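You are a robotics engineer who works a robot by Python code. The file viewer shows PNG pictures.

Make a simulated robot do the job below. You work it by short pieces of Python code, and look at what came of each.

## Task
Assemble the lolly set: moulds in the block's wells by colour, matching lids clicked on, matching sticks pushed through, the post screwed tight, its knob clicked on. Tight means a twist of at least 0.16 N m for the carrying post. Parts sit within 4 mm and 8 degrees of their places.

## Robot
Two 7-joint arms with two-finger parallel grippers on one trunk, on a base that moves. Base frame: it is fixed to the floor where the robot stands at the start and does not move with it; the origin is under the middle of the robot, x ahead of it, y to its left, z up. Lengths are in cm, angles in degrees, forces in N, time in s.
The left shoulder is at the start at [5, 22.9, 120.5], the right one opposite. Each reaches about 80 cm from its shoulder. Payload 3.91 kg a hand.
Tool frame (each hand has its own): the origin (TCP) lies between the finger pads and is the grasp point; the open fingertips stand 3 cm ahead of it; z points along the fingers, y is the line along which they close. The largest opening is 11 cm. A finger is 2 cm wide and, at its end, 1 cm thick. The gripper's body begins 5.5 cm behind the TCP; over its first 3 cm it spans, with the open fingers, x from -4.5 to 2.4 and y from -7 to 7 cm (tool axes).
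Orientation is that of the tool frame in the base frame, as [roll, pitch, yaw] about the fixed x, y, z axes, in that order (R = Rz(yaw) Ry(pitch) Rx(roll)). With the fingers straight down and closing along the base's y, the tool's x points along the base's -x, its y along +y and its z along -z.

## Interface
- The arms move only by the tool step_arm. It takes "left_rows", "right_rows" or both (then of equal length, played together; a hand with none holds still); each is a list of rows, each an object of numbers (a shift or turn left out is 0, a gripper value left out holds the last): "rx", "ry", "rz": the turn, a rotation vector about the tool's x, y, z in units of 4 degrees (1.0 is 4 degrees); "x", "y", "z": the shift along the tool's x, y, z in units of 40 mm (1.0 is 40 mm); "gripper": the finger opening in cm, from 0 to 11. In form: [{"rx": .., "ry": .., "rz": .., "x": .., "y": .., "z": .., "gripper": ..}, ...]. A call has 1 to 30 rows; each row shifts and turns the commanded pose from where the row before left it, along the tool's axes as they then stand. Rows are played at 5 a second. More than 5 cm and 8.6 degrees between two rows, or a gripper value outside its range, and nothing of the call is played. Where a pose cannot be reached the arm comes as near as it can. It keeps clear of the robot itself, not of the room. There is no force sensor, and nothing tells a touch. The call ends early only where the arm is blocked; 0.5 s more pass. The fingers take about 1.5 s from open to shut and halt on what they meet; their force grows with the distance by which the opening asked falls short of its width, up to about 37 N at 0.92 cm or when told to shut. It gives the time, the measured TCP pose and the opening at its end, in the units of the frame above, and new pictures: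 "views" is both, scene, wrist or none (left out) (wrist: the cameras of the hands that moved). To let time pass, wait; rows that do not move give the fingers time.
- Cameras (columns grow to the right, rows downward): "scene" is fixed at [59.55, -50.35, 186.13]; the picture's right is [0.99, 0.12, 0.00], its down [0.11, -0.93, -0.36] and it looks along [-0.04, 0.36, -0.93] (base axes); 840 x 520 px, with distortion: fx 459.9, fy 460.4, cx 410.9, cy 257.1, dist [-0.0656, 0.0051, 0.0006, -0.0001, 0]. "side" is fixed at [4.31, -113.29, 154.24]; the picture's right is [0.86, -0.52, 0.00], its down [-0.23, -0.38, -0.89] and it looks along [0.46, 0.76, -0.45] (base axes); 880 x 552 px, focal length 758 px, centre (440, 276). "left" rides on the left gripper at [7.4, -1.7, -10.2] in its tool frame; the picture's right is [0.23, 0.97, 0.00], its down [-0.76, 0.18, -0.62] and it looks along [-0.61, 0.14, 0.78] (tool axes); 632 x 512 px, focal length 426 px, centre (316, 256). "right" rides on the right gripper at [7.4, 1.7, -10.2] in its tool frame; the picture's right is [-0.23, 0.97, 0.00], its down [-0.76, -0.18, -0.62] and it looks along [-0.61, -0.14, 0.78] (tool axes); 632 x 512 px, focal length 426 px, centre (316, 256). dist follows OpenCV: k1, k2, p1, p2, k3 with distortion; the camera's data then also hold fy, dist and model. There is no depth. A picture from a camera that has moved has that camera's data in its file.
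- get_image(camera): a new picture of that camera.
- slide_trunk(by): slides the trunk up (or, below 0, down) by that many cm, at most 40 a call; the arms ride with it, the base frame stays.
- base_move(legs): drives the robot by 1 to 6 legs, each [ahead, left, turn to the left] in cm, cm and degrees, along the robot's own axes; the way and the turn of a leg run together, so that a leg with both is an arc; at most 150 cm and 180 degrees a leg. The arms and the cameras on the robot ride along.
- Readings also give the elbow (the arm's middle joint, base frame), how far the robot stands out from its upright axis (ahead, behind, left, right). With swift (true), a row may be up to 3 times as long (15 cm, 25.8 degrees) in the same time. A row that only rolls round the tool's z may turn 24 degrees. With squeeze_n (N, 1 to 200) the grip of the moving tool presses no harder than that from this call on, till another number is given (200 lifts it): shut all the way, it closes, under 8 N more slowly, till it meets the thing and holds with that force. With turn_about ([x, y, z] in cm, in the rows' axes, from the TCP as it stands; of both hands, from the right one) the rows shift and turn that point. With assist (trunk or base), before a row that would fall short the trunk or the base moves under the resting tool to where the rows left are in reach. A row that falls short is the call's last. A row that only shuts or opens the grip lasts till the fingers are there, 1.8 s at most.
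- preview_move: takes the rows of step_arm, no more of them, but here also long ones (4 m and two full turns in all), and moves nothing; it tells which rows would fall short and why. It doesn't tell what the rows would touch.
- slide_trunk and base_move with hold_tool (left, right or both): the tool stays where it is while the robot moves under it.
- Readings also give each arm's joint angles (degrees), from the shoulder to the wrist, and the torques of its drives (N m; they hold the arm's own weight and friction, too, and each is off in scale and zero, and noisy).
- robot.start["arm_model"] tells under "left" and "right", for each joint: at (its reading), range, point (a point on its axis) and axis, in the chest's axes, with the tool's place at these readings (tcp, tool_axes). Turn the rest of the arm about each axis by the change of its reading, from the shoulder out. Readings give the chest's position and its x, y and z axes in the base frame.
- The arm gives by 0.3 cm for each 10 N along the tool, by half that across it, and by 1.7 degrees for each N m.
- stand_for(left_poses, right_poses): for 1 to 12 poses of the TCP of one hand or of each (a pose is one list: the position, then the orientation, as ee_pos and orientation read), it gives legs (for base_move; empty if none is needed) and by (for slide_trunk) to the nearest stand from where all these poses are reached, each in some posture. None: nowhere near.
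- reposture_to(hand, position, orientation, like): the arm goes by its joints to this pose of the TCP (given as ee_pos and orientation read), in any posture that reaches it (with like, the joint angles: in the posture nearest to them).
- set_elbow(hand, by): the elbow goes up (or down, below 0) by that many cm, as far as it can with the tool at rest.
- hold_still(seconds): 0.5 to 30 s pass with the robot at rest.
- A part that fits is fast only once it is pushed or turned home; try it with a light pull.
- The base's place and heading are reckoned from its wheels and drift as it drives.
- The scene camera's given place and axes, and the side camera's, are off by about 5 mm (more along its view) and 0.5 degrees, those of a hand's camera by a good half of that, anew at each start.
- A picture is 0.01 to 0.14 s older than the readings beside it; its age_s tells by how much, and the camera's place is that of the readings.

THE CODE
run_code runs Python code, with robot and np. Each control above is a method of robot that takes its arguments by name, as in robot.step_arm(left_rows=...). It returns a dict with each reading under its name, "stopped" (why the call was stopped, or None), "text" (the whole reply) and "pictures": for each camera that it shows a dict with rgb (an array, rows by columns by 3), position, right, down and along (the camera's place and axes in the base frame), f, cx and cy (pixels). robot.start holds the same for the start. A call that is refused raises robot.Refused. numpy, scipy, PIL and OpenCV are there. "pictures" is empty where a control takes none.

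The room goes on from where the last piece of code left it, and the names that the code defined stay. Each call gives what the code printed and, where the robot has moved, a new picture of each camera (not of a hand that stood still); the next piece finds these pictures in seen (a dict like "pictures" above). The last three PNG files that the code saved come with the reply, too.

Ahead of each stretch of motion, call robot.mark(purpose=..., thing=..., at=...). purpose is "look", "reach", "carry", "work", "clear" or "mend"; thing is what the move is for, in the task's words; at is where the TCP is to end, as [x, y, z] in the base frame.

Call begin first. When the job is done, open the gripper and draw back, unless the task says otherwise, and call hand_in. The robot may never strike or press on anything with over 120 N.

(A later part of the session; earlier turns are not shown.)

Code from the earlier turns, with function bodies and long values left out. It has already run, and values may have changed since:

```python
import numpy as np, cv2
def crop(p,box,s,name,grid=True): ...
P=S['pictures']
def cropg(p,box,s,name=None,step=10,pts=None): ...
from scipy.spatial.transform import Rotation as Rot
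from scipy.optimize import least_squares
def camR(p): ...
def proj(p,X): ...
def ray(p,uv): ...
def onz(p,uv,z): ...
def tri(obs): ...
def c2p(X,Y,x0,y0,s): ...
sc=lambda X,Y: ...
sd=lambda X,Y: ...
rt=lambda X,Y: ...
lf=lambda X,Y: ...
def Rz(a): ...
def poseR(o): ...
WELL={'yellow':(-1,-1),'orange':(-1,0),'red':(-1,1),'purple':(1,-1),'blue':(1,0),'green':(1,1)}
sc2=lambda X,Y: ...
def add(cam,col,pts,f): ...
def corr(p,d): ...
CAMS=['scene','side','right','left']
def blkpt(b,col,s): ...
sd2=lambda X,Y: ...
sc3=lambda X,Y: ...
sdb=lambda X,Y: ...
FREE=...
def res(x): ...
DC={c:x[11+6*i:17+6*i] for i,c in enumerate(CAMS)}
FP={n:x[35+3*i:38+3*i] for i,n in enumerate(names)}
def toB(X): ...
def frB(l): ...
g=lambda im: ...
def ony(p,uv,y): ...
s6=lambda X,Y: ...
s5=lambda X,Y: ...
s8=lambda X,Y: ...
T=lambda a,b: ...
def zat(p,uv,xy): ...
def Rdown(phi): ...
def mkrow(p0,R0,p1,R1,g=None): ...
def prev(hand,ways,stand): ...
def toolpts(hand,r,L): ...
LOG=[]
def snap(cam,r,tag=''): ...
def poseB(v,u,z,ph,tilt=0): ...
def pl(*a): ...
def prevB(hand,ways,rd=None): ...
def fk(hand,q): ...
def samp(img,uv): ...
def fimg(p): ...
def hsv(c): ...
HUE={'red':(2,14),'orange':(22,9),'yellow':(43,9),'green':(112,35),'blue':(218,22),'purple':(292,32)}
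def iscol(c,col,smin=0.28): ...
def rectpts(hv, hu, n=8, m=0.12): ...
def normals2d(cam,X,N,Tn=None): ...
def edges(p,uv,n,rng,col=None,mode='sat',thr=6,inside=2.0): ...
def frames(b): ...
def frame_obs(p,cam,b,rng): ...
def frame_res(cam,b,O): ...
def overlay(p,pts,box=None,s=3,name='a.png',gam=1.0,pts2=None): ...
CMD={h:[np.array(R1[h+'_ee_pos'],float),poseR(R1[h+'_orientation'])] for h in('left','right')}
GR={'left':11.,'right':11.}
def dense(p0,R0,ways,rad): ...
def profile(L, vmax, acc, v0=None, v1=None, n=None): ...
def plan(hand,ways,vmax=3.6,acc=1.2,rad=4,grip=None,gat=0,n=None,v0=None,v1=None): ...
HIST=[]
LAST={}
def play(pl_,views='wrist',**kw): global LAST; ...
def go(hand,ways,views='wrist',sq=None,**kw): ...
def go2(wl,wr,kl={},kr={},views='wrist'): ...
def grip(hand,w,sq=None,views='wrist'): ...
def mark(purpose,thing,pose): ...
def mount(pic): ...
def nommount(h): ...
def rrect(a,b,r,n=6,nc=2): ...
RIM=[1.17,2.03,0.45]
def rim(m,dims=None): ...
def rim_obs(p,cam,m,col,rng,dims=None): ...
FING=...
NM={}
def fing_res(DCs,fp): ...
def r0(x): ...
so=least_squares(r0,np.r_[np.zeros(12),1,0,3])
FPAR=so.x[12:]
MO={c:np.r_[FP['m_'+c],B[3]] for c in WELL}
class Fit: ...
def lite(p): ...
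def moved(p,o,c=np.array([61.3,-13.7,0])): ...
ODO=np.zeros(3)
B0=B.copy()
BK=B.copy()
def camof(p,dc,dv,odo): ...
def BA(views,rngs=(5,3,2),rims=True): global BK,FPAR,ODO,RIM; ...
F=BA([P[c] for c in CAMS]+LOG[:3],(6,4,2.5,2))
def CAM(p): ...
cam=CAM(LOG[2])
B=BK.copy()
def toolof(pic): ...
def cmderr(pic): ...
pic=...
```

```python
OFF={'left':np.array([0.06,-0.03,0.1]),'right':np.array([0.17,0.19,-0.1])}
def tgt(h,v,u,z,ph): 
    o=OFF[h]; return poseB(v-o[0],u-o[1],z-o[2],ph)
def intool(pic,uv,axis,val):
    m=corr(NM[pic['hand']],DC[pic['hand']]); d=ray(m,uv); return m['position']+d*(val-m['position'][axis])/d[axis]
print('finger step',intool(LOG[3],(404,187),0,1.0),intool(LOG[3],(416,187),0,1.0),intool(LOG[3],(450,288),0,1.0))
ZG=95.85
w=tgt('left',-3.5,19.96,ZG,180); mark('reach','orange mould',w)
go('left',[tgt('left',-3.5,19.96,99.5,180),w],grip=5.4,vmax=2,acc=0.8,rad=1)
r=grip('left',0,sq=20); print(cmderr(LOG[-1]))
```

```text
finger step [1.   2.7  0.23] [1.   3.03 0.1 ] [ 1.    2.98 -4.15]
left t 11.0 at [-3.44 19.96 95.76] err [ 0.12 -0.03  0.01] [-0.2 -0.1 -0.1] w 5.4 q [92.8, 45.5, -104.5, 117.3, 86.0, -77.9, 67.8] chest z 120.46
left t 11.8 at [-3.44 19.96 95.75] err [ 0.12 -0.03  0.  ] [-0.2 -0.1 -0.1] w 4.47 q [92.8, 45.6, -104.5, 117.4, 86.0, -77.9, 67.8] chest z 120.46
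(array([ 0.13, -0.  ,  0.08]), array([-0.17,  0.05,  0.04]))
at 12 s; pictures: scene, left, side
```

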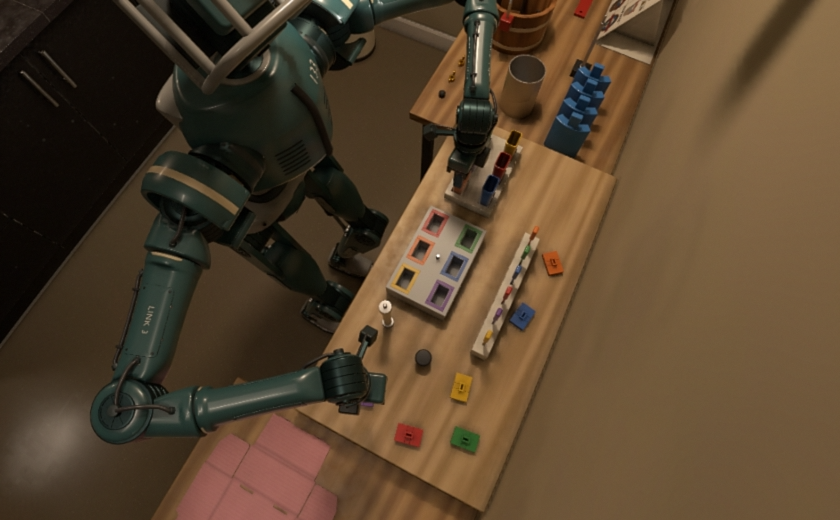

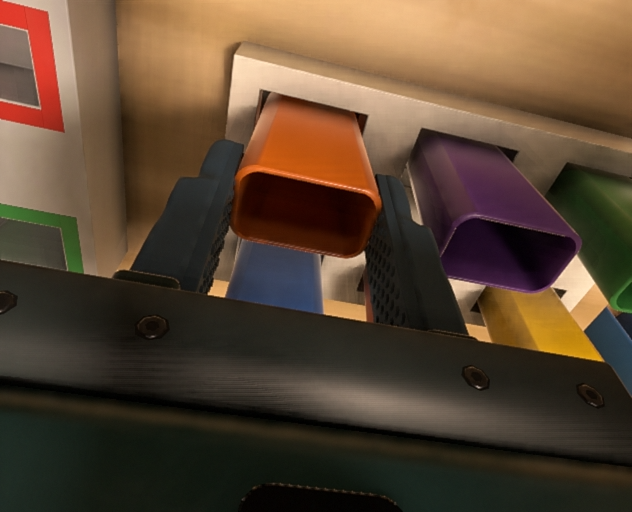

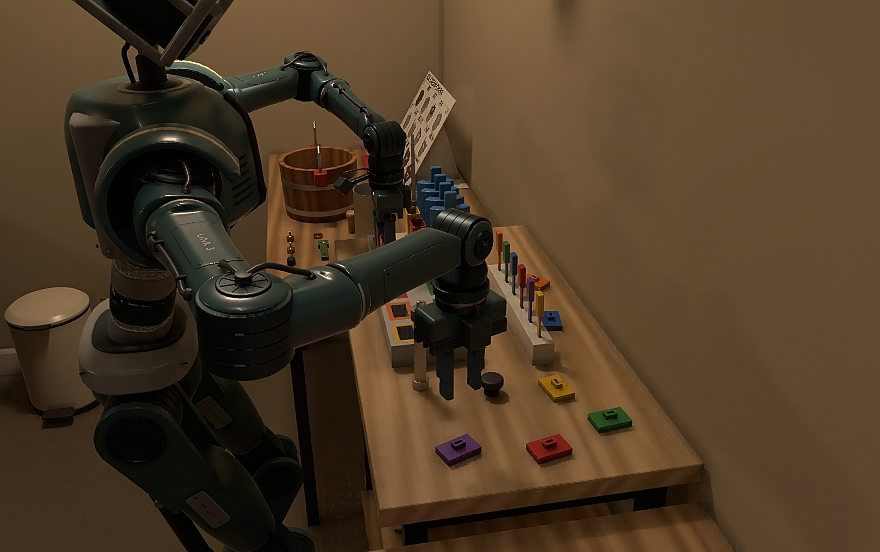

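```python
OFF['left']=np.array([0.1,-0.02,0.08])
w=tgt('left',-4.19,0,101.5,180); mark('carry','orange mould',tgt('left',-4.19,0,96,180))
r=go('left',[tgt('left',-3.5,19.96,103.5,180),tgt('left',-4.19,0,103.5,180),w],vmax=3.2,acc=1.0,rad=3.5)
print(cmderr(LOG[-1]))
cropg(LOG[-1],(180,20,460,290),4,'a.png',20)
```

```text
left t 14.7 at [ -4.4   -0.   101.39] err [-0.11 -0.02 -0.03] [-0.2  0.  -0.1] w 4.47 q [97.0, 10.0, -97.3, 102.7, 95.5, -82.4, 87.7] chest z 120.7
(array([-0.08, -0.14,  0.19]), array([-0.11, -0.02, -0.04]))
at 15 s; pictures: scene, left, side, a.png
```

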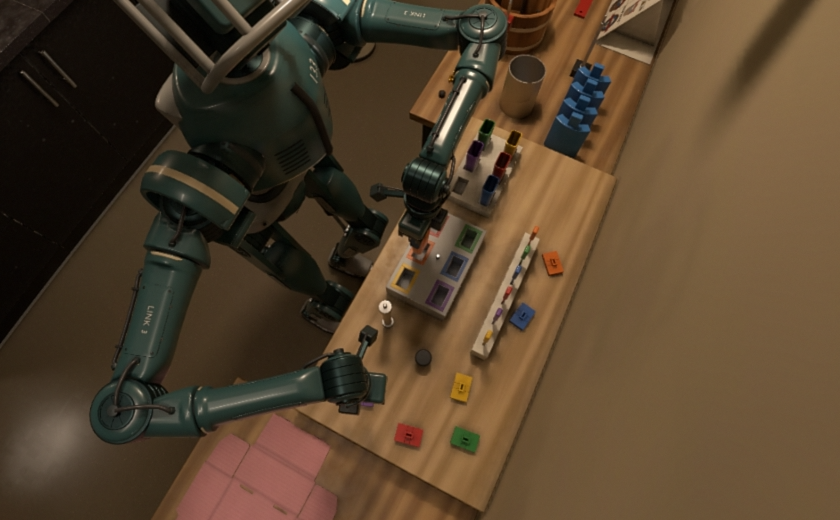

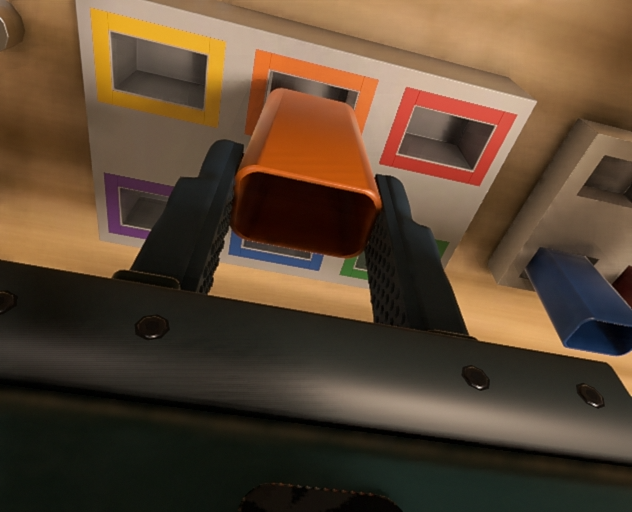

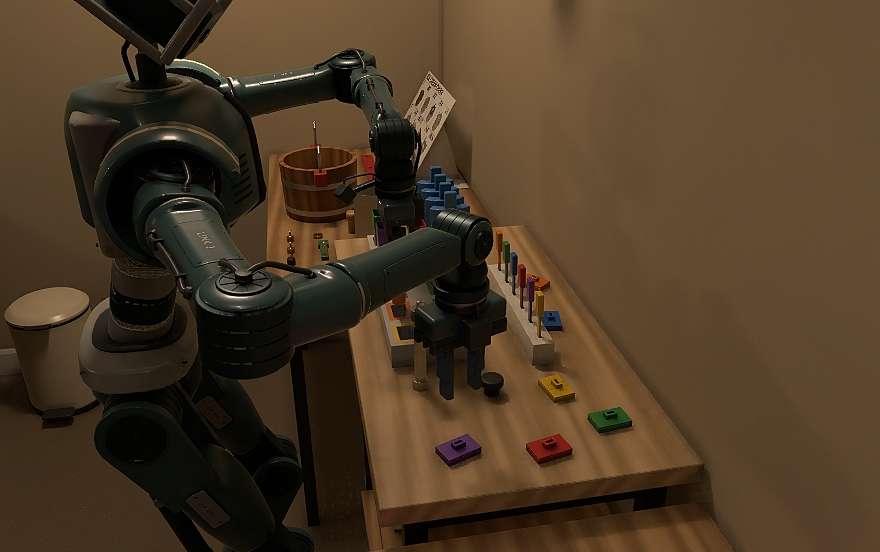

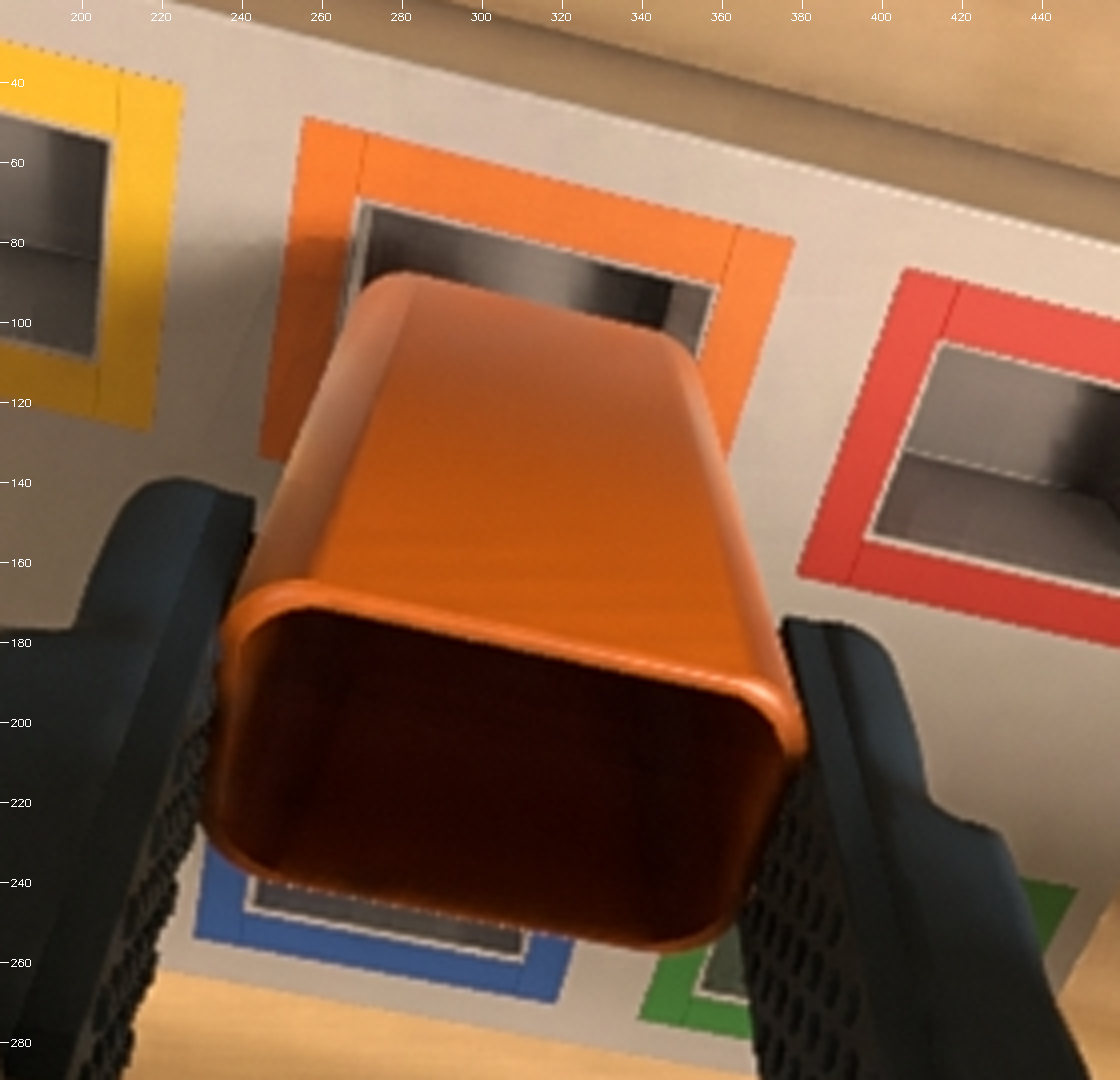

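```python
LOG[5]['rack']=['purple'];LOG[6]['rack']=['blue']
F=BA([P[c] for c in CAMS]+LOG[:3]+[LOG[4],LOG[6]],(4,2.5,2))
pic=LOG[6]; cam=CAM(pic); f4=lambda X,Y:c2p(X,Y,180,20,4)
B=BK.copy()
print('well near corners',[toB(onz(cam,f4(*q),B[2])) for q in [(362,202),(713,289),(941,345),(870,535)]])
# the red well's floor edge on its far wall
def onplaneB(cam,uv,axis,val):
    o=toB(cam['position']); d=ray(cam,uv)@Rz(B[3]); return o+d*(val-o[axis])/d[axis]
print('floor',onplaneB(cam,f4(1000,478),0,-4.19+1.3),onplaneB(cam,f4(905,451),1,7.48-2.2))
for z in (7,8,9,9.5): print('foot edge in tool',z,intool(pic,f4(420,274),2,z),intool(pic,f4(665,333),2,z))
def tcam(pic): return corr(NM[pic['hand']],DC[pic['hand']])
def fit_rim(pic,cam,m0,col,sig=(1,1,1,3),rngs=(8,4,2,2)):
    m=np.array(m0,float)
    for rng in rngs:
        o=rim_obs(pic,cam,m,col,rng)
        if o is None: return None
        F=Fit();F.add('m',m,sig,m0);F.term(['m'],lambda m:((proj(cam,rim(m)[0][o[0]])-o[1])*o[2]).sum(1)/0.6);F.solve(5);m=F.v['m']
    return m,F.sd['m'],len(o[0]),np.sqrt(np.mean(F.rs[0]**2))*.6
def true_tool(pic):
    c=CAM(pic); m=tcam(pic); R=camR(c).T@camR(m); return c['position']-R@m['position'],R
p,R=true_tool(pic); print('tool',toB(p))
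m=fit_rim(pic,cam,np.r_[p-[0,0,0.8],B[3]],'orange'); print(toB(m[0][:3]),m[0][3]-B[3],m[1:])
overlay(pic,np.concatenate([proj(cam,rim(m[0])[0])]+[proj(cam,X) for X,N in frames(BK).values()]),(0,0,632,340),2,'a.png')
```

```text
rms 0.3638360410328527 n 1183
block [ 61.25 -13.45  90.27 -19.97   4.19   7.48   2.14   3.03   7.12  11.11   4.13] [0.05 0.04 0.08 0.07] [ 0.01 -0.04 90.27]
odo [-0.15  0.22  0.3 ] rim [1.21 2.1  0.56] fp [0.98 0.08 3.02]
scene [-0.08  0.23  0.1   0.28 -0.12  0.23] [0.29 0.29 0.24 0.16 0.17 0.13]
side [ 0.13  0.18 -0.19 -0.09  0.01 -0.05] [0.26 0.24 0.3  0.1  0.11 0.15]
right [-0.11  0.06 -0.6   0.27  0.36 -0.08] [0.03 0.05 0.06 0.12 0.1  0.07]
left [ 0.42  0.24 -0.14 -0.12  0.13  0.37] [0.02 0.04 0.06 0.09 0.07 0.06]
scene [-0.  0.  0.  0. -0.  0.]
side [ 0.  0. -0. -0.  0. -0.]
right [ 0.02  0.02 -0.04  0.01 -0.03 -0.  ]
left [-0.01 -0.02  0.02  0.02  0.01 -0.01]
left [-0.   -0.03 -0.   -0.   -0.04  0.05]
right [-0.05  0.05  0.01  0.05  0.09 -0.02]
left [ 0.01 -0.01 -0.05 -0.02 -0.    0.05]
left [-0.02  0.03 -0.01 -0.02  0.03 -0.03]
left [ 0.08 -0.01  0.07 -0.01  0.02 -0.03]
well near corners [array([-5.54, -2.22, 90.27]), array([-5.53,  2.22, 90.27]), array([-5.53,  5.24, 90.27]), array([-2.86,  5.25, 90.27])]
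floor [-2.89  7.84 87.02] [-4.12  5.28 90.32]
foot edge in tool 7 [ 1.84 -1.34  7.  ] [1.84 1.2  7.  ]
foot edge in tool 8 [ 1.53 -1.35  8.  ] [1.53 1.34 8.  ]
foot edge in tool 9 [ 1.21 -1.35  9.  ] [1.22 1.48 9.  ]
foot edge in tool 9.5 [ 1.06 -1.35  9.5 ] [1.06 1.55 9.5 ]
tool [ -4.37   0.   101.54]
[ -4.72   0.07 101.24] -0.3446643463302337 (array([0.03, 0.02, 0.05, 0.3 ]), 24, np.float64(0.8421733656722659))
at 15 s; pictures: a.png
```

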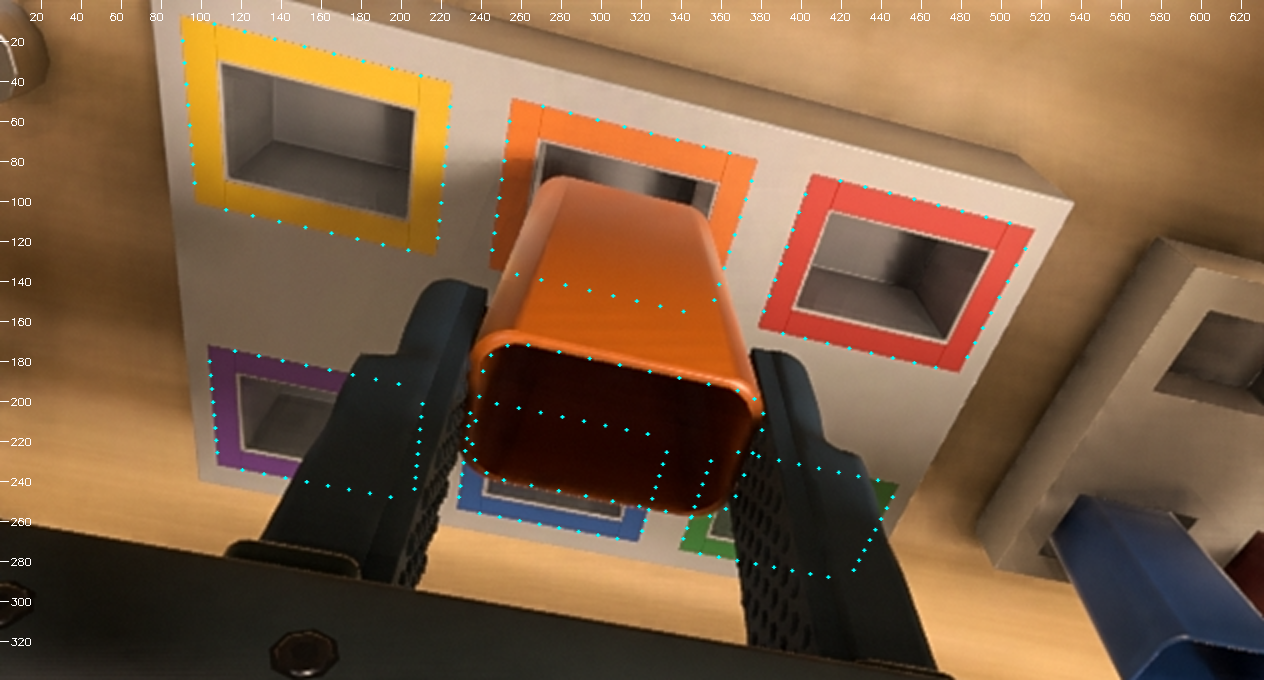

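```python
def upd_off(pic):
    p,R=true_tool(pic); OFF[pic['hand']]=(p-pic['cmd'][0])@Rz(B[3]); return OFF[pic['hand']]
print(upd_off(LOG[6]))
OFF['left'][2]=0.1
r=go('left',[tgt('left',-4.19,0,100.3,180),tgt('left',-4.19,0,95.9,180)],vmax=1.2,acc=0.5,rad=0.6)
print(cmderr(LOG[-1]), r['left_joint torques'], HIST[-2][6])
def locate(pic,rngs=(4,2.5,2),verbose=True):
    pic['dv']=np.zeros(6); h=pic['hand']
    for rng in rngs:
        O=frame_obs(pic,CAM(pic),BK,rng)
        F=Fit();F.add('v',pic['dv'],[.08,.08,.08,.08,.08,.08],np.zeros(6));F.term(['v'],lambda dv:frame_res(camof(pic,DC[h],dv,ODO),BK,O)/0.6);F.solve(4);pic['dv']=F.v['v']
    p,R=true_tool(pic)
    if verbose: print('located',toB(p),'rot',np.degrees(Rot.from_matrix(R@pic['cmd'][1].T).as_rotvec())@Rz(B[3]),'off',(p-pic['cmd'][0])@Rz(B[3]),'dv',pic['dv'],'n',len(F.rs[0]),'rms',np.sqrt(np.mean(F.rs[0]**2)).round(2)*.6 if len(F.rs[0]) else None)
    return p,R
locate(LOG[-1])
```

```text
[-0.06 -0.06  0.12]
left t 16.6 at [-4.2   0.05 95.93] err [-0.08 -0.01  0.13] [-0.1   0.   -0.13] w 4.47 q [92.3, 9.1, -102.2, 101.3, 90.0, -77.9, 87.8] chest z 120.46
(array([-0.07, -0.05,  0.4 ]), array([-0.05,  0.09,  0.07])) [10.99, -0.55, 4.56, -1.13, -0.23, 0.42, -0.05] [12.84, -0.42, 6.18, -1.48, 0.01, 0.17, -0.05]
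located [-4.14  0.03 96.11] rot [-0.05  0.08 -0.03] off [-0.01 -0.03  0.31] dv [ 0.02 -0.01  0.1   0.01  0.06 -0.08] n 106 rms 0.258
at 17 s; pictures: scene, left, side
```

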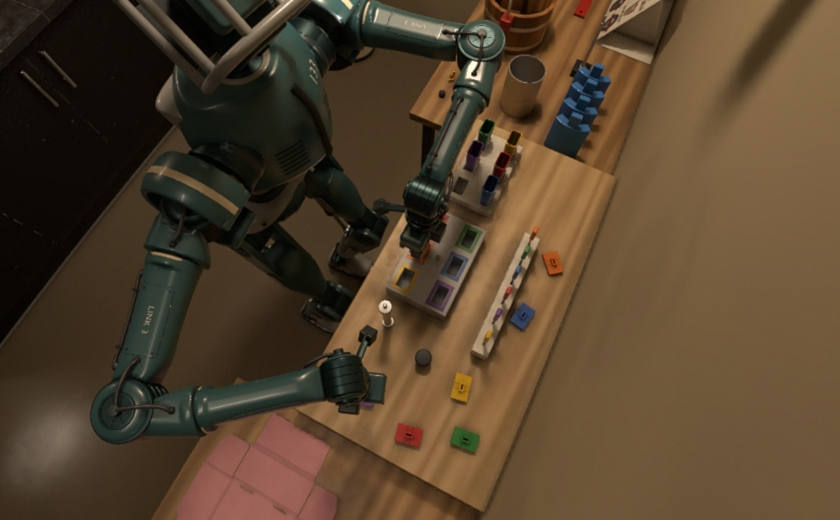

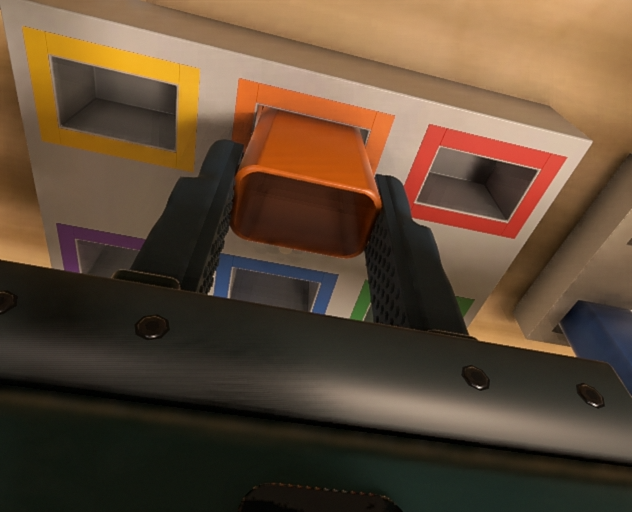

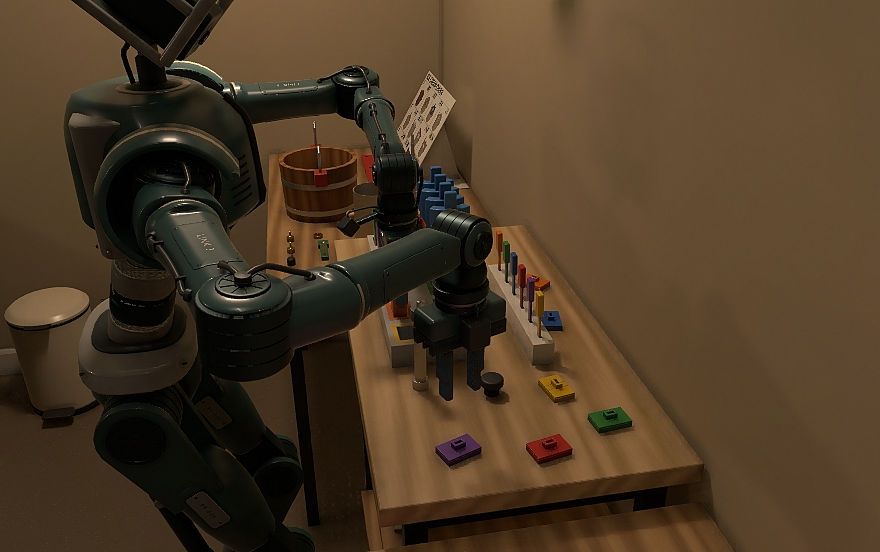

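```python
cam=CAM(LOG[6]); 
cropg(LOG[6],(560,140,632,220),10,'a.png',10)
RACK={c:toB(MO[c][:3]) for c in MO}; print(RACK)
def WL(c): return WELL[c][0]*4.19,WELL[c][1]*7.48
def next_mould(prev,c):
    v0,u0=WL(prev); v,u=RACK[c][:2]
    mark('clear',prev+' mould',tgt('left',v0,u0,100.5,180))
    grip('left',5.4,views='none')
    OFF['left']=np.array([0.08,-0.02,0.08])
    w=tgt('left',v,u,ZG,180); mark('reach',c+' mould',w)
    go('left',[tgt('left',v0,u0,102,180),tgt('left',v,u,102,180),w],vmax=3.4,acc=1.0,rad=2.6)
    print(toB(toolof(LOG[-1])[0]))
next_mould('orange','blue')
```

```text
{'yellow': array([ 3.48, 33.96, 95.02]), 'orange': array([-3.52, 19.97, 95.06]), 'red': array([ 3.51, 27.01, 94.95]), 'purple': array([-3.5 , 26.97, 95.02]), 'blue': array([ 3.48, 20.16, 94.97]), 'green': array([-3.5 , 33.93, 95.06])}
left t 17.1 at [-4.17  0.04 95.65] err [-0.04 -0.02 -0.15] [-0.1   0.   -0.13] w 5.37 q [92.0, 9.0, -102.5, 101.2, 89.7, -77.7, 87.8] chest z 120.48
left t 20.4 at [ 3.6  20.21 95.79] err [0.2  0.03 0.02] [-0.2   0.   -0.13] w 5.37 q [91.0, 39.0, -102.2, 100.2, 88.8, -78.5, 57.0] chest z 120.66
[ 3.81 20.29 95.68]
at 20 s; pictures: scene, left, side, a.png
```

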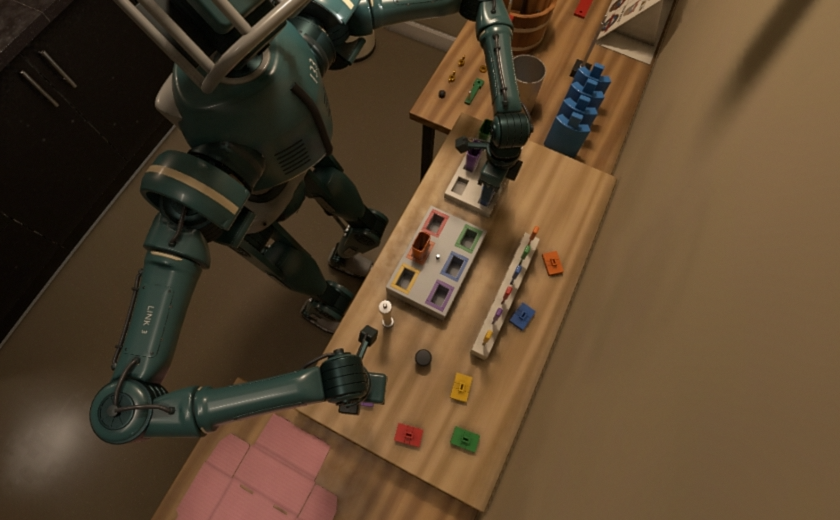

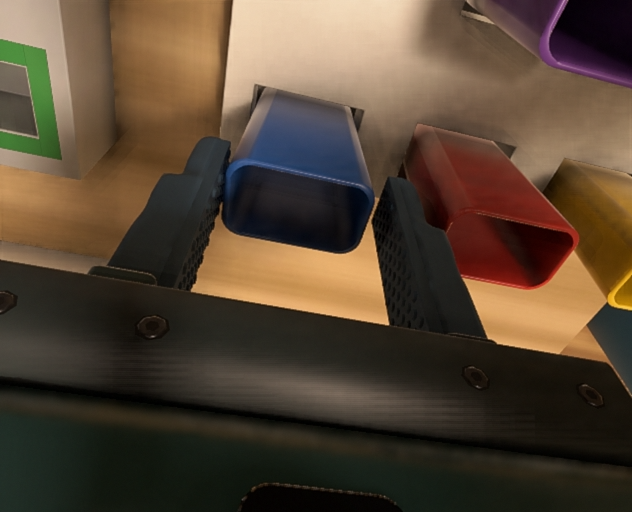

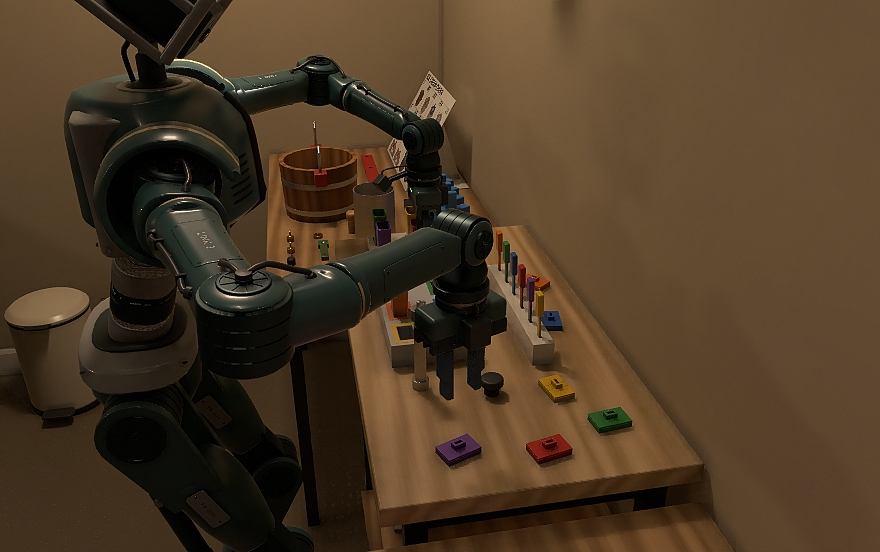

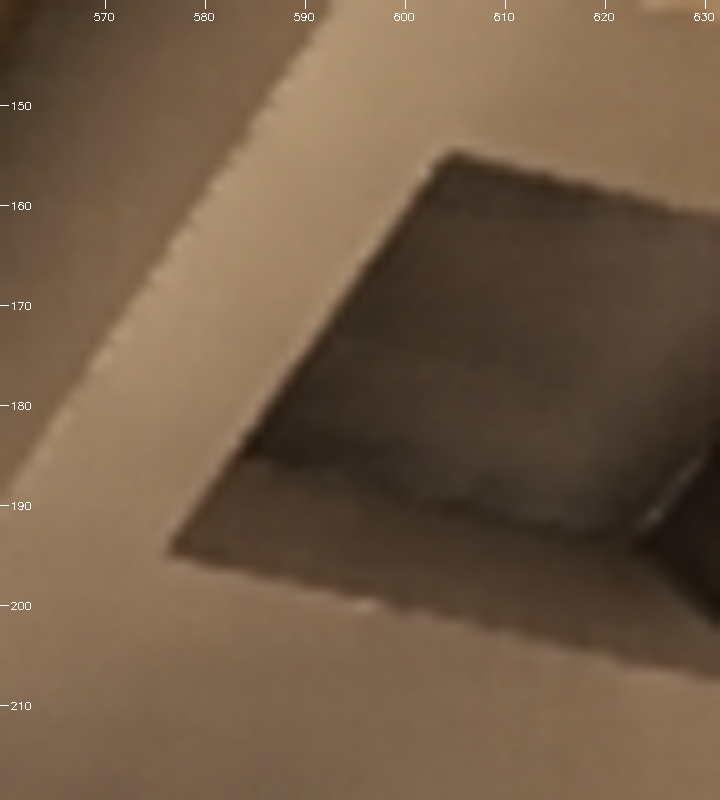

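```python
for c in RACK: RACK[c]=np.array([np.sign(RACK[c][0])*3.5,19.97+7*round((RACK[c][1]-20)/7)*0.997,95.05])
pic=LOG[-1]; p,R=locate(pic); cam=CAM(pic)
m=fit_rim(pic,cam,np.r_[frB(RACK['blue']),B[3]],'blue',sig=(1,1,.05,2),rngs=(3,2,2)); print(toB(m[0][:3]),m[1:])
def close_at(h,pose,sq):
    p,R=CMD[h]; rows=[mkrow(p,R,pose[0],pose[1]),{'gripper':0.}]
    return play({h:(rows,[pose,pose])},'wrist',squeeze_n=sq)
upd_off(pic); print(OFF)
close_at('left',tgt('left',*RACK['blue'][:2],ZG,180),20)
def carry_mould(c,zc,via=None):
    v0,u0=RACK[c][:2]; v,u=WL(c); OFF['left']=np.array([-0.02,-0.04,0.1])
    mark('carry',c+' mould',tgt('left',v,u,96.05,180))
    go('left',[tgt('left',v0,u0,zc,180)]+([tgt('left',*via,zc,180)] if via else [])+[tgt('left',v,u,zc,180),tgt('left',v,u,101.0,180)],vmax=3.2,acc=1.0,rad=3.0)
    locate(LOG[-1])
carry_mould('blue',103)
```

```text
located [ 3.78 20.17 95.71] rot [-0.12  0.07 -0.05] off [ 0.37 -0.01 -0.06] dv [-0.1  -0.03 -0.06 -0.02  0.04  0.01] n 12 rms 0.12
Traceback (most recent call last):
  File "code23", line 4, in <module>
    m=fit_rim(pic,cam,np.r_[frB(RACK['blue']),B[3]],'blue',sig=(1,1,.05,2),rngs=(3,2,2)); print(toB(m[0][:3]),m[1:])
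                                                                                                    ~^^^
TypeError: 'NoneType' object is not subscriptable
at 20 s; pictures: none, as the robot has not moved
```

```python
m0=np.r_[frB(RACK['blue']),B[3]]
overlay(pic,proj(cam,rim(m0)[0]),(190,70,420,280),5,'a.png',0.7,pts2=proj(cam,rim(m0,np.array(RIM)+0.17)[0]))
```

```text
at 20 s; pictures: a.png
```

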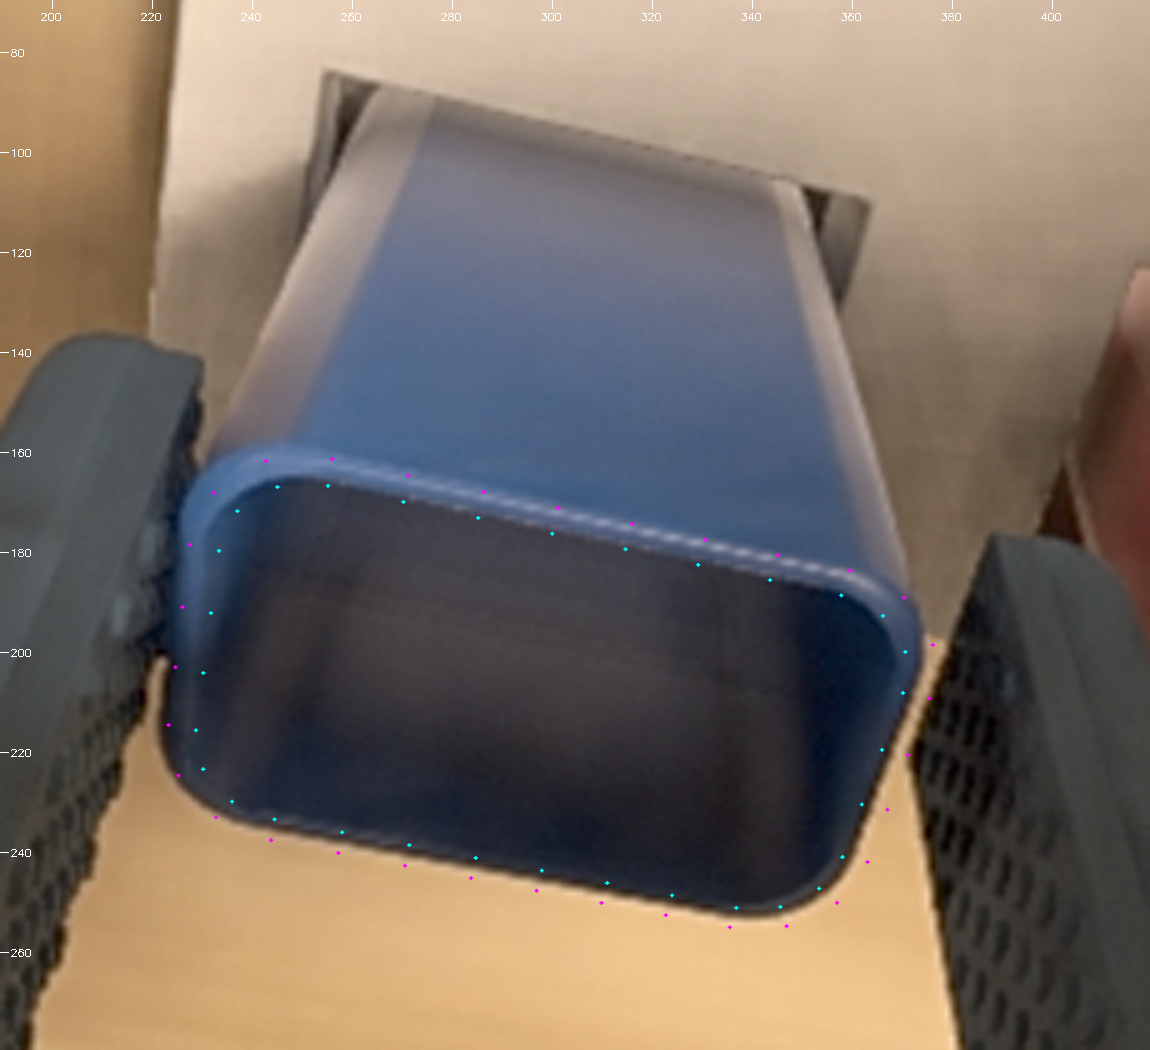

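```python
def fresh(h,like=None):
    q=robot.get_image(camera=h); pic=dict(q['pictures'][h]); pic.update(hand=h,cmd=(CMD[h][0].copy(),CMD[h][1].copy()),w=GR[h]); return pic
p2=fresh('left'); print(toB(toolof(p2)[0]),p2['age_s'],pic['age_s'],toB(toolof(pic)[0]))
def shift(a,b,box):
    x0,y0,x1,y1=box; A=cv2.cvtColor(a['rgb'],cv2.COLOR_RGB2GRAY)[y0:y1,x0:x1].astype(np.float32);Bb=cv2.cvtColor(b['rgb'],cv2.COLOR_RGB2GRAY)[y0:y1,x0:x1].astype(np.float32)
    W=np.eye(2,3,dtype=np.float32); cc,W=cv2.findTransformECC(A,Bb,W,cv2.MOTION_TRANSLATION,(3,100,1e-5),None,3); return W[:,2]
print(shift(pic,p2,(0,20,130,180)))
for H in HIST: print(H[0],H[1],toB(H[2]),(H[4]-H[2])@Rz(B[3]))
for L_ in LOG:
    if L_['hand']=='left': print(L_['t'],cmderr(L_)[0],(true_tool(L_)[0]-L_['cmd'][0])@Rz(B[3]))
```

```text
[ 3.81 20.29 95.68] 0.034 0.034 [ 3.81 20.29 95.68]
[0.01 0.  ]
left 9.6 [ -3.23  20.02 101.5 ] [-0.15 -0.06  0.02]
right 9.6 [ -1.1  -33.39  99.  ] [ 0.25  0.1  -0.13]
left 11.0 [-3.56 20.03 95.75] [ 0.12 -0.03  0.01]
left 11.8 [-3.56 20.03 95.75] [ 0.12 -0.03  0.  ]
left 14.7 [ -4.3    0.06 101.42] [-0.11 -0.02 -0.03]
left 16.6 [-4.13  0.06 95.8 ] [-0.08 -0.01  0.13]
left 17.1 [-4.13  0.06 95.8 ] [-0.04 -0.02 -0.15]
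left 20.4 [ 3.4  20.18 95.77] [0.2  0.03 0.02]
6.4 [0.06 0.01 0.04] [0.03 0.01 0.03]
9.6 [ 0.06 -0.05  0.12] [ 0.02 -0.05  0.15]
11.0 [ 0.14 -0.    0.09] [ 0.16 -0.03  0.11]
11.8 [ 0.13 -0.    0.08] [ 0.13 -0.    0.08]
14.7 [-0.08 -0.14  0.19] [-0.06 -0.06  0.12]
16.6 [-0.07 -0.05  0.4 ] [-0.01 -0.03  0.31]
20.4 [ 0.41  0.11 -0.09] [ 0.37 -0.01 -0.06]
at 20 s; pictures: none, as the robot has not moved
```

```python
def close_at(h,pose,sq):
    p,R=CMD[h]; rows=[mkrow(p,R,pose[0],pose[1]),{'gripper':0.}]
    return play({h:(rows,[pose,pose])},'wrist',squeeze_n=sq)
OFF['left']=np.array([0.38,0.03,-0.04])
close_at('left',tgt('left',*RACK['blue'][:2],ZG,180),20); print(cmderr(LOG[-1]))
def carry_mould(c,zc,via=None):
    v0,u0=RACK[c][:2]; v,u=WL(c); w0=CMD['left'][0].copy(); w0[2]=zc; OFF['left']=np.array([0.02,-0.04,0.1])
    mark('carry',c+' mould',tgt('left',v,u,96.05,180))
    go('left',[(w0,CMD['left'][1])]+([tgt('left',*via,zc,180)] if via else [])+[tgt('left',v,u,zc,180),tgt('left',v,u,101.0,180)],vmax=3.2,acc=1.0,rad=3.0)
    locate(LOG[-1])
carry_mould('blue',103)
```

```text
left t 21.7 at [ 3.25 19.98 95.77] err [ 0.13  0.04 -0.12] [ 0.1  -0.   -0.03] w 4.5 q [91.0, 39.0, -102.1, 101.1, 88.6, -78.6, 58.1] chest z 120.66
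(array([0.39, 0.14, 0.06]), array([-0.04,  0.02,  0.04]))
left t 24.8 at [  4.22  -0.11 100.83] err [ 0.05 -0.15 -0.07] [-0.1  -0.1   0.17] w 4.5 q [95.1, 6.3, -97.6, 82.7, 95.9, -83.6, 71.7] chest z 120.56
located [  4.21   0.02 101.04] rot [-0.02 -0.16  0.14] off [ 0.04 -0.02  0.14] dv [-0.04  0.02  0.06  0.04  0.01 -0.01] n 86 rms 0.21
at 25 s; pictures: scene, left, side
```

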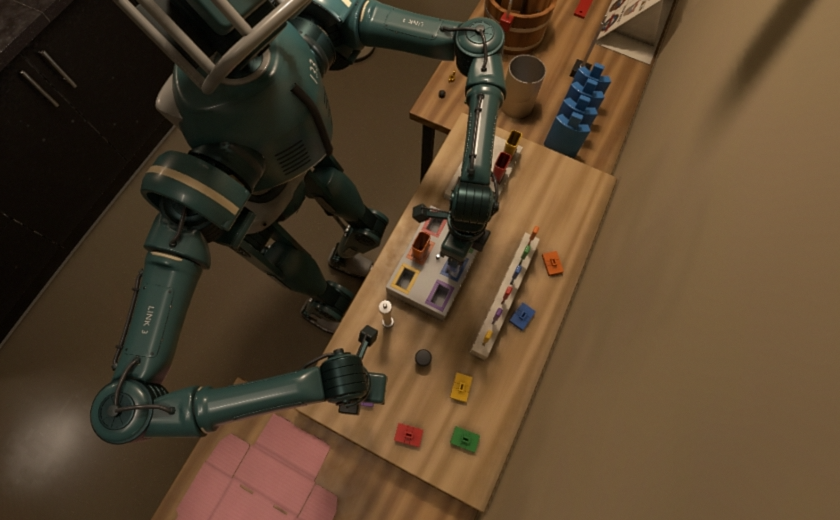

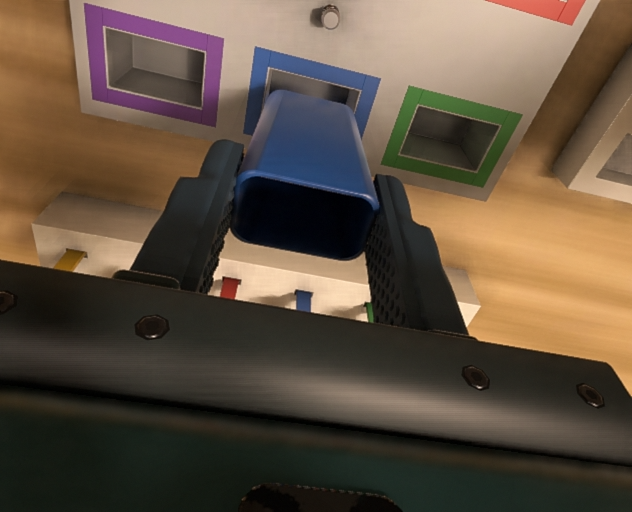

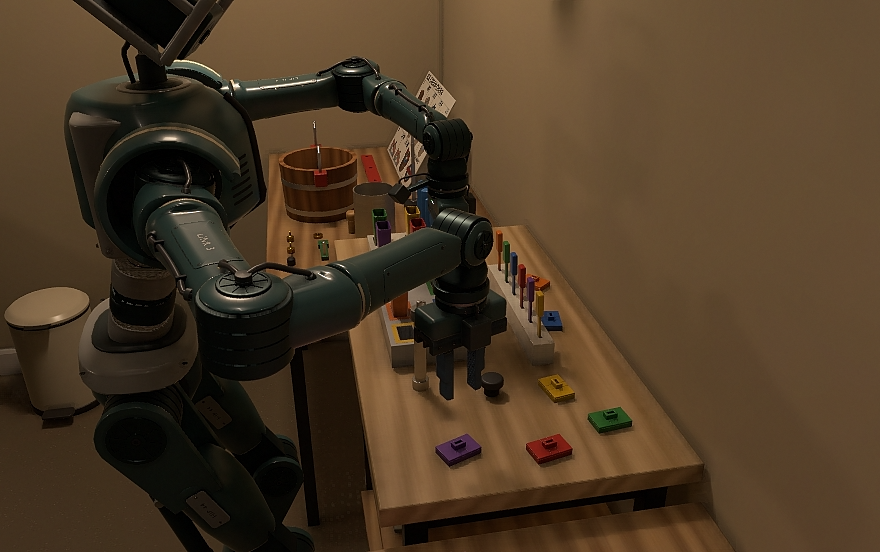

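```python
def seat_mould(c):
    upd_off(LOG[-1]); OFF['left'][2]=0.1; v,u=WL(c)
    r=go('left',[tgt('left',v,u,100.2,180),tgt('left',v,u,95.85,180)],vmax=1.3,acc=0.55,rad=0.5)
    p,R=locate(LOG[-1]); print('torque',r['left_joint torques']); return toB(p)
def next_mould(prev,c):
    v,u=RACK[c][:2]; w0=CMD['left'][0].copy(); w0[2]=102
    mark('clear',prev+' mould',(w0,))
    grip('left',5.4,views='none')
    OFF['left']=np.array([0.3,0.02,0.0])
    w=tgt('left',v,u,ZG,180); mark('reach',c+' mould',w)
    go('left',[(w0,CMD['left'][1]),tgt('left',v,u,102,180),w],vmax=3.4,acc=1.0,rad=2.6)
    pic=LOG[-1]; print(toB(toolof(pic)[0]),RACK[c]); cam=CAM(pic); m0=np.r_[frB(RACK[c]),B[3]]
    m0=np.array([0,0,0.8,90.]); X=rim(m0)[0]
    overlay(pic,proj(tcam(pic),X),(190,70,420,280),4,'a.png',0.7)
p=seat_mould('blue')
assert p[2]<96.35
next_mould('blue','red')
```

```text
left t 26.3 at [ 4.11  0.16 96.06] err [-0.03  0.14  0.31] [-0.   -0.4  -0.03] w 4.49 q [90.8, 5.8, -101.3, 82.0, 92.2, -78.8, 71.9] chest z 120.57
located [ 4.18  0.05 96.19] rot [-0.03 -0.34  0.14] off [0.03 0.03 0.44] dv [-0.06  0.11  0.07  0.06 -0.    0.03] n 81 rms 0.23399999999999999
torque [11.43, -0.22, 3.67, -1.59, -0.12, 0.05, -0.01]
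left t 27.0 at [ 4.15  0.09 95.7 ] err [ 0.    0.06 -0.05] [ 0.3  -0.2  -0.03] w 5.4 q [90.6, 5.4, -101.6, 81.6, 92.1, -78.9, 71.9] chest z 120.55
left t 30.3 at [ 3.03 26.94 95.81] err [-0.17  0.01 -0.04] [ 0.1  -0.1  -0.13] w 5.4 q [92.5, 49.0, -103.5, 102.2, 89.0, -78.3, 49.1] chest z 120.4
[ 3.14 26.97 95.9 ] [ 3.5  26.95 95.05]
at 30 s; pictures: scene, left, side, a.png
```

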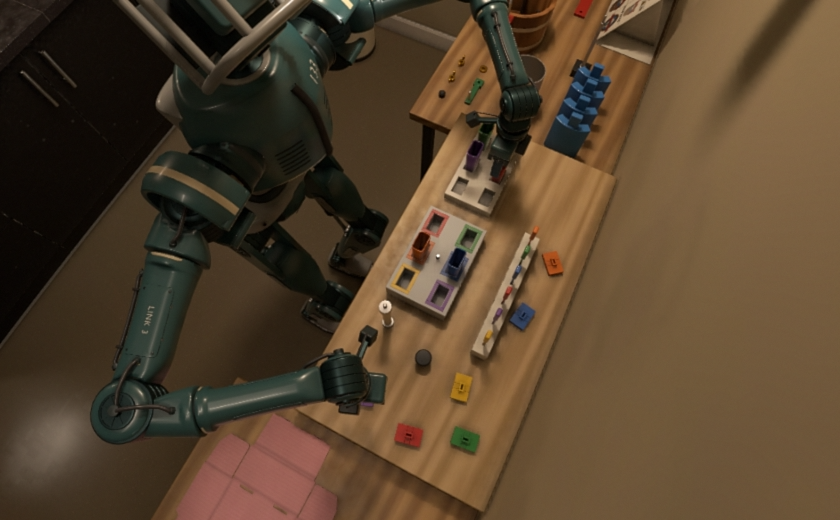

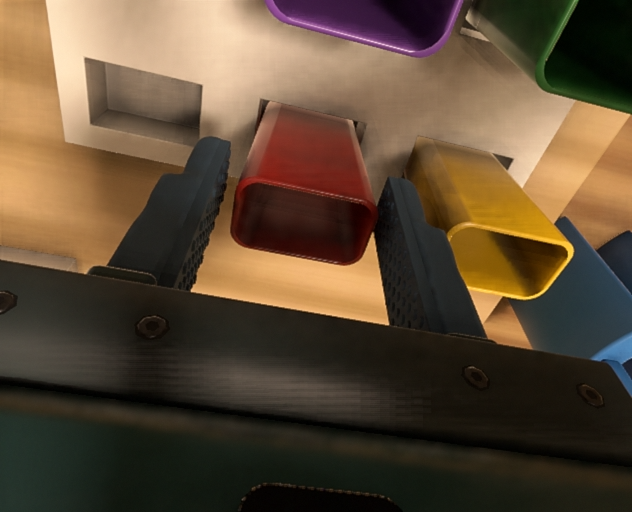

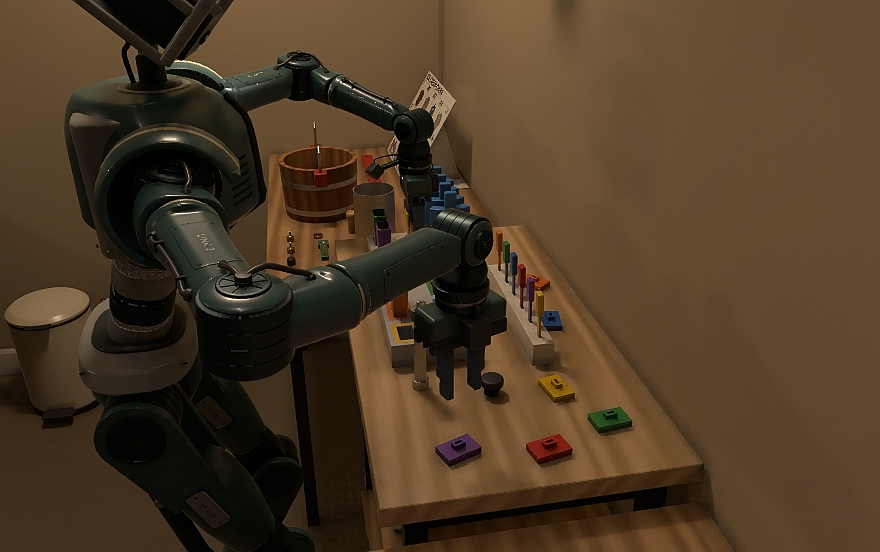

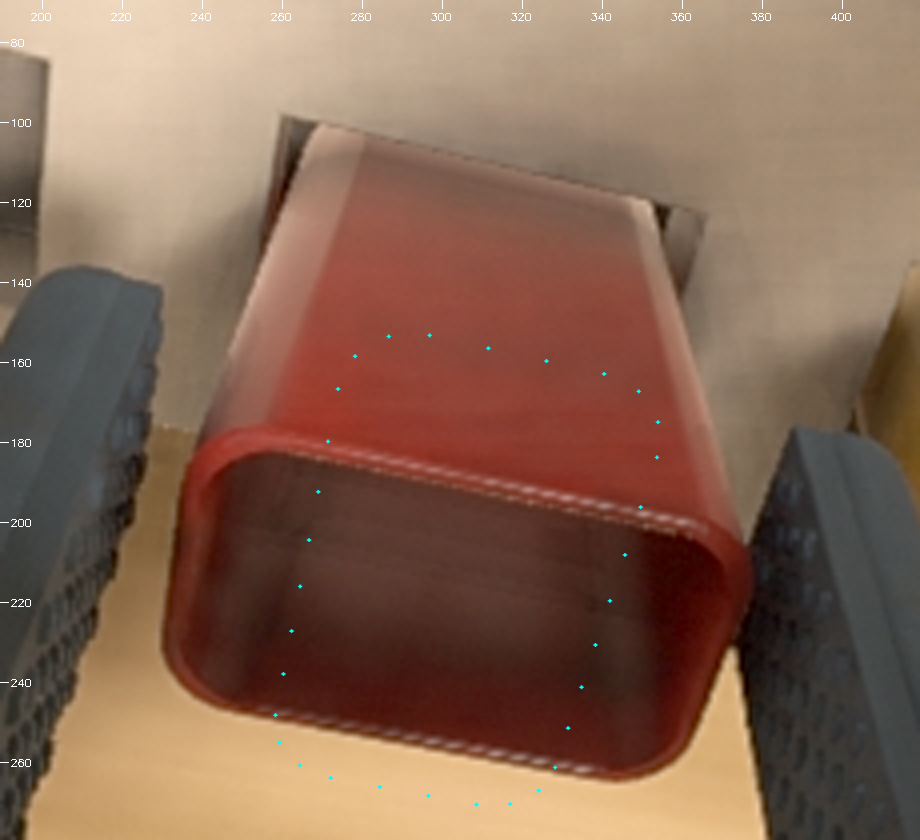

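```python
def pick_mould(c):
    pic=LOG[-1]; e=0.7*cmderr(pic)[0]+0.3*((pic['meas'][0]-pic['cmd'][0])@Rz(B[3])+[0.08,0,0.1]); OFF['left']=e
    close_at('left',tgt('left',*RACK[c][:2],ZG,180),20)
    assert 4.3<LAST['left_width']<4.7
def show_held():
    pic=LOG[-1]; overlay(pic,proj(tcam(pic),rim(np.array([0,0,0.8,0.]))[0]),(190,40,420,280),4,'a.png',0.7)
pick_mould('red'); carry_mould('red',103,via=(2,19)); show_held()
```

```text
left t 31.4 at [ 3.43 26.75 95.74] err [-0.14 -0.16 -0.06] [ 0.1  -0.1  -0.13] w 4.49 q [92.3, 48.4, -103.4, 101.3, 89.1, -78.3, 48.7] chest z 120.4
left t 34.5 at [ -4.23   7.64 100.85] err [-0.02  0.12 -0.05] [0.1  0.   0.17] w 4.49 q [98.5, 23.6, -99.8, 111.8, 94.8, -81.3, 83.2] chest z 120.12
located [ -4.15   7.61 100.85] rot [ 0.04 -0.04  0.1 ] off [ 0.06  0.09 -0.05] dv [-0.18  0.01  0.01  0.03  0.08 -0.03] n 71 rms 0.192
at 34 s; pictures: scene, left, side, a.png
```

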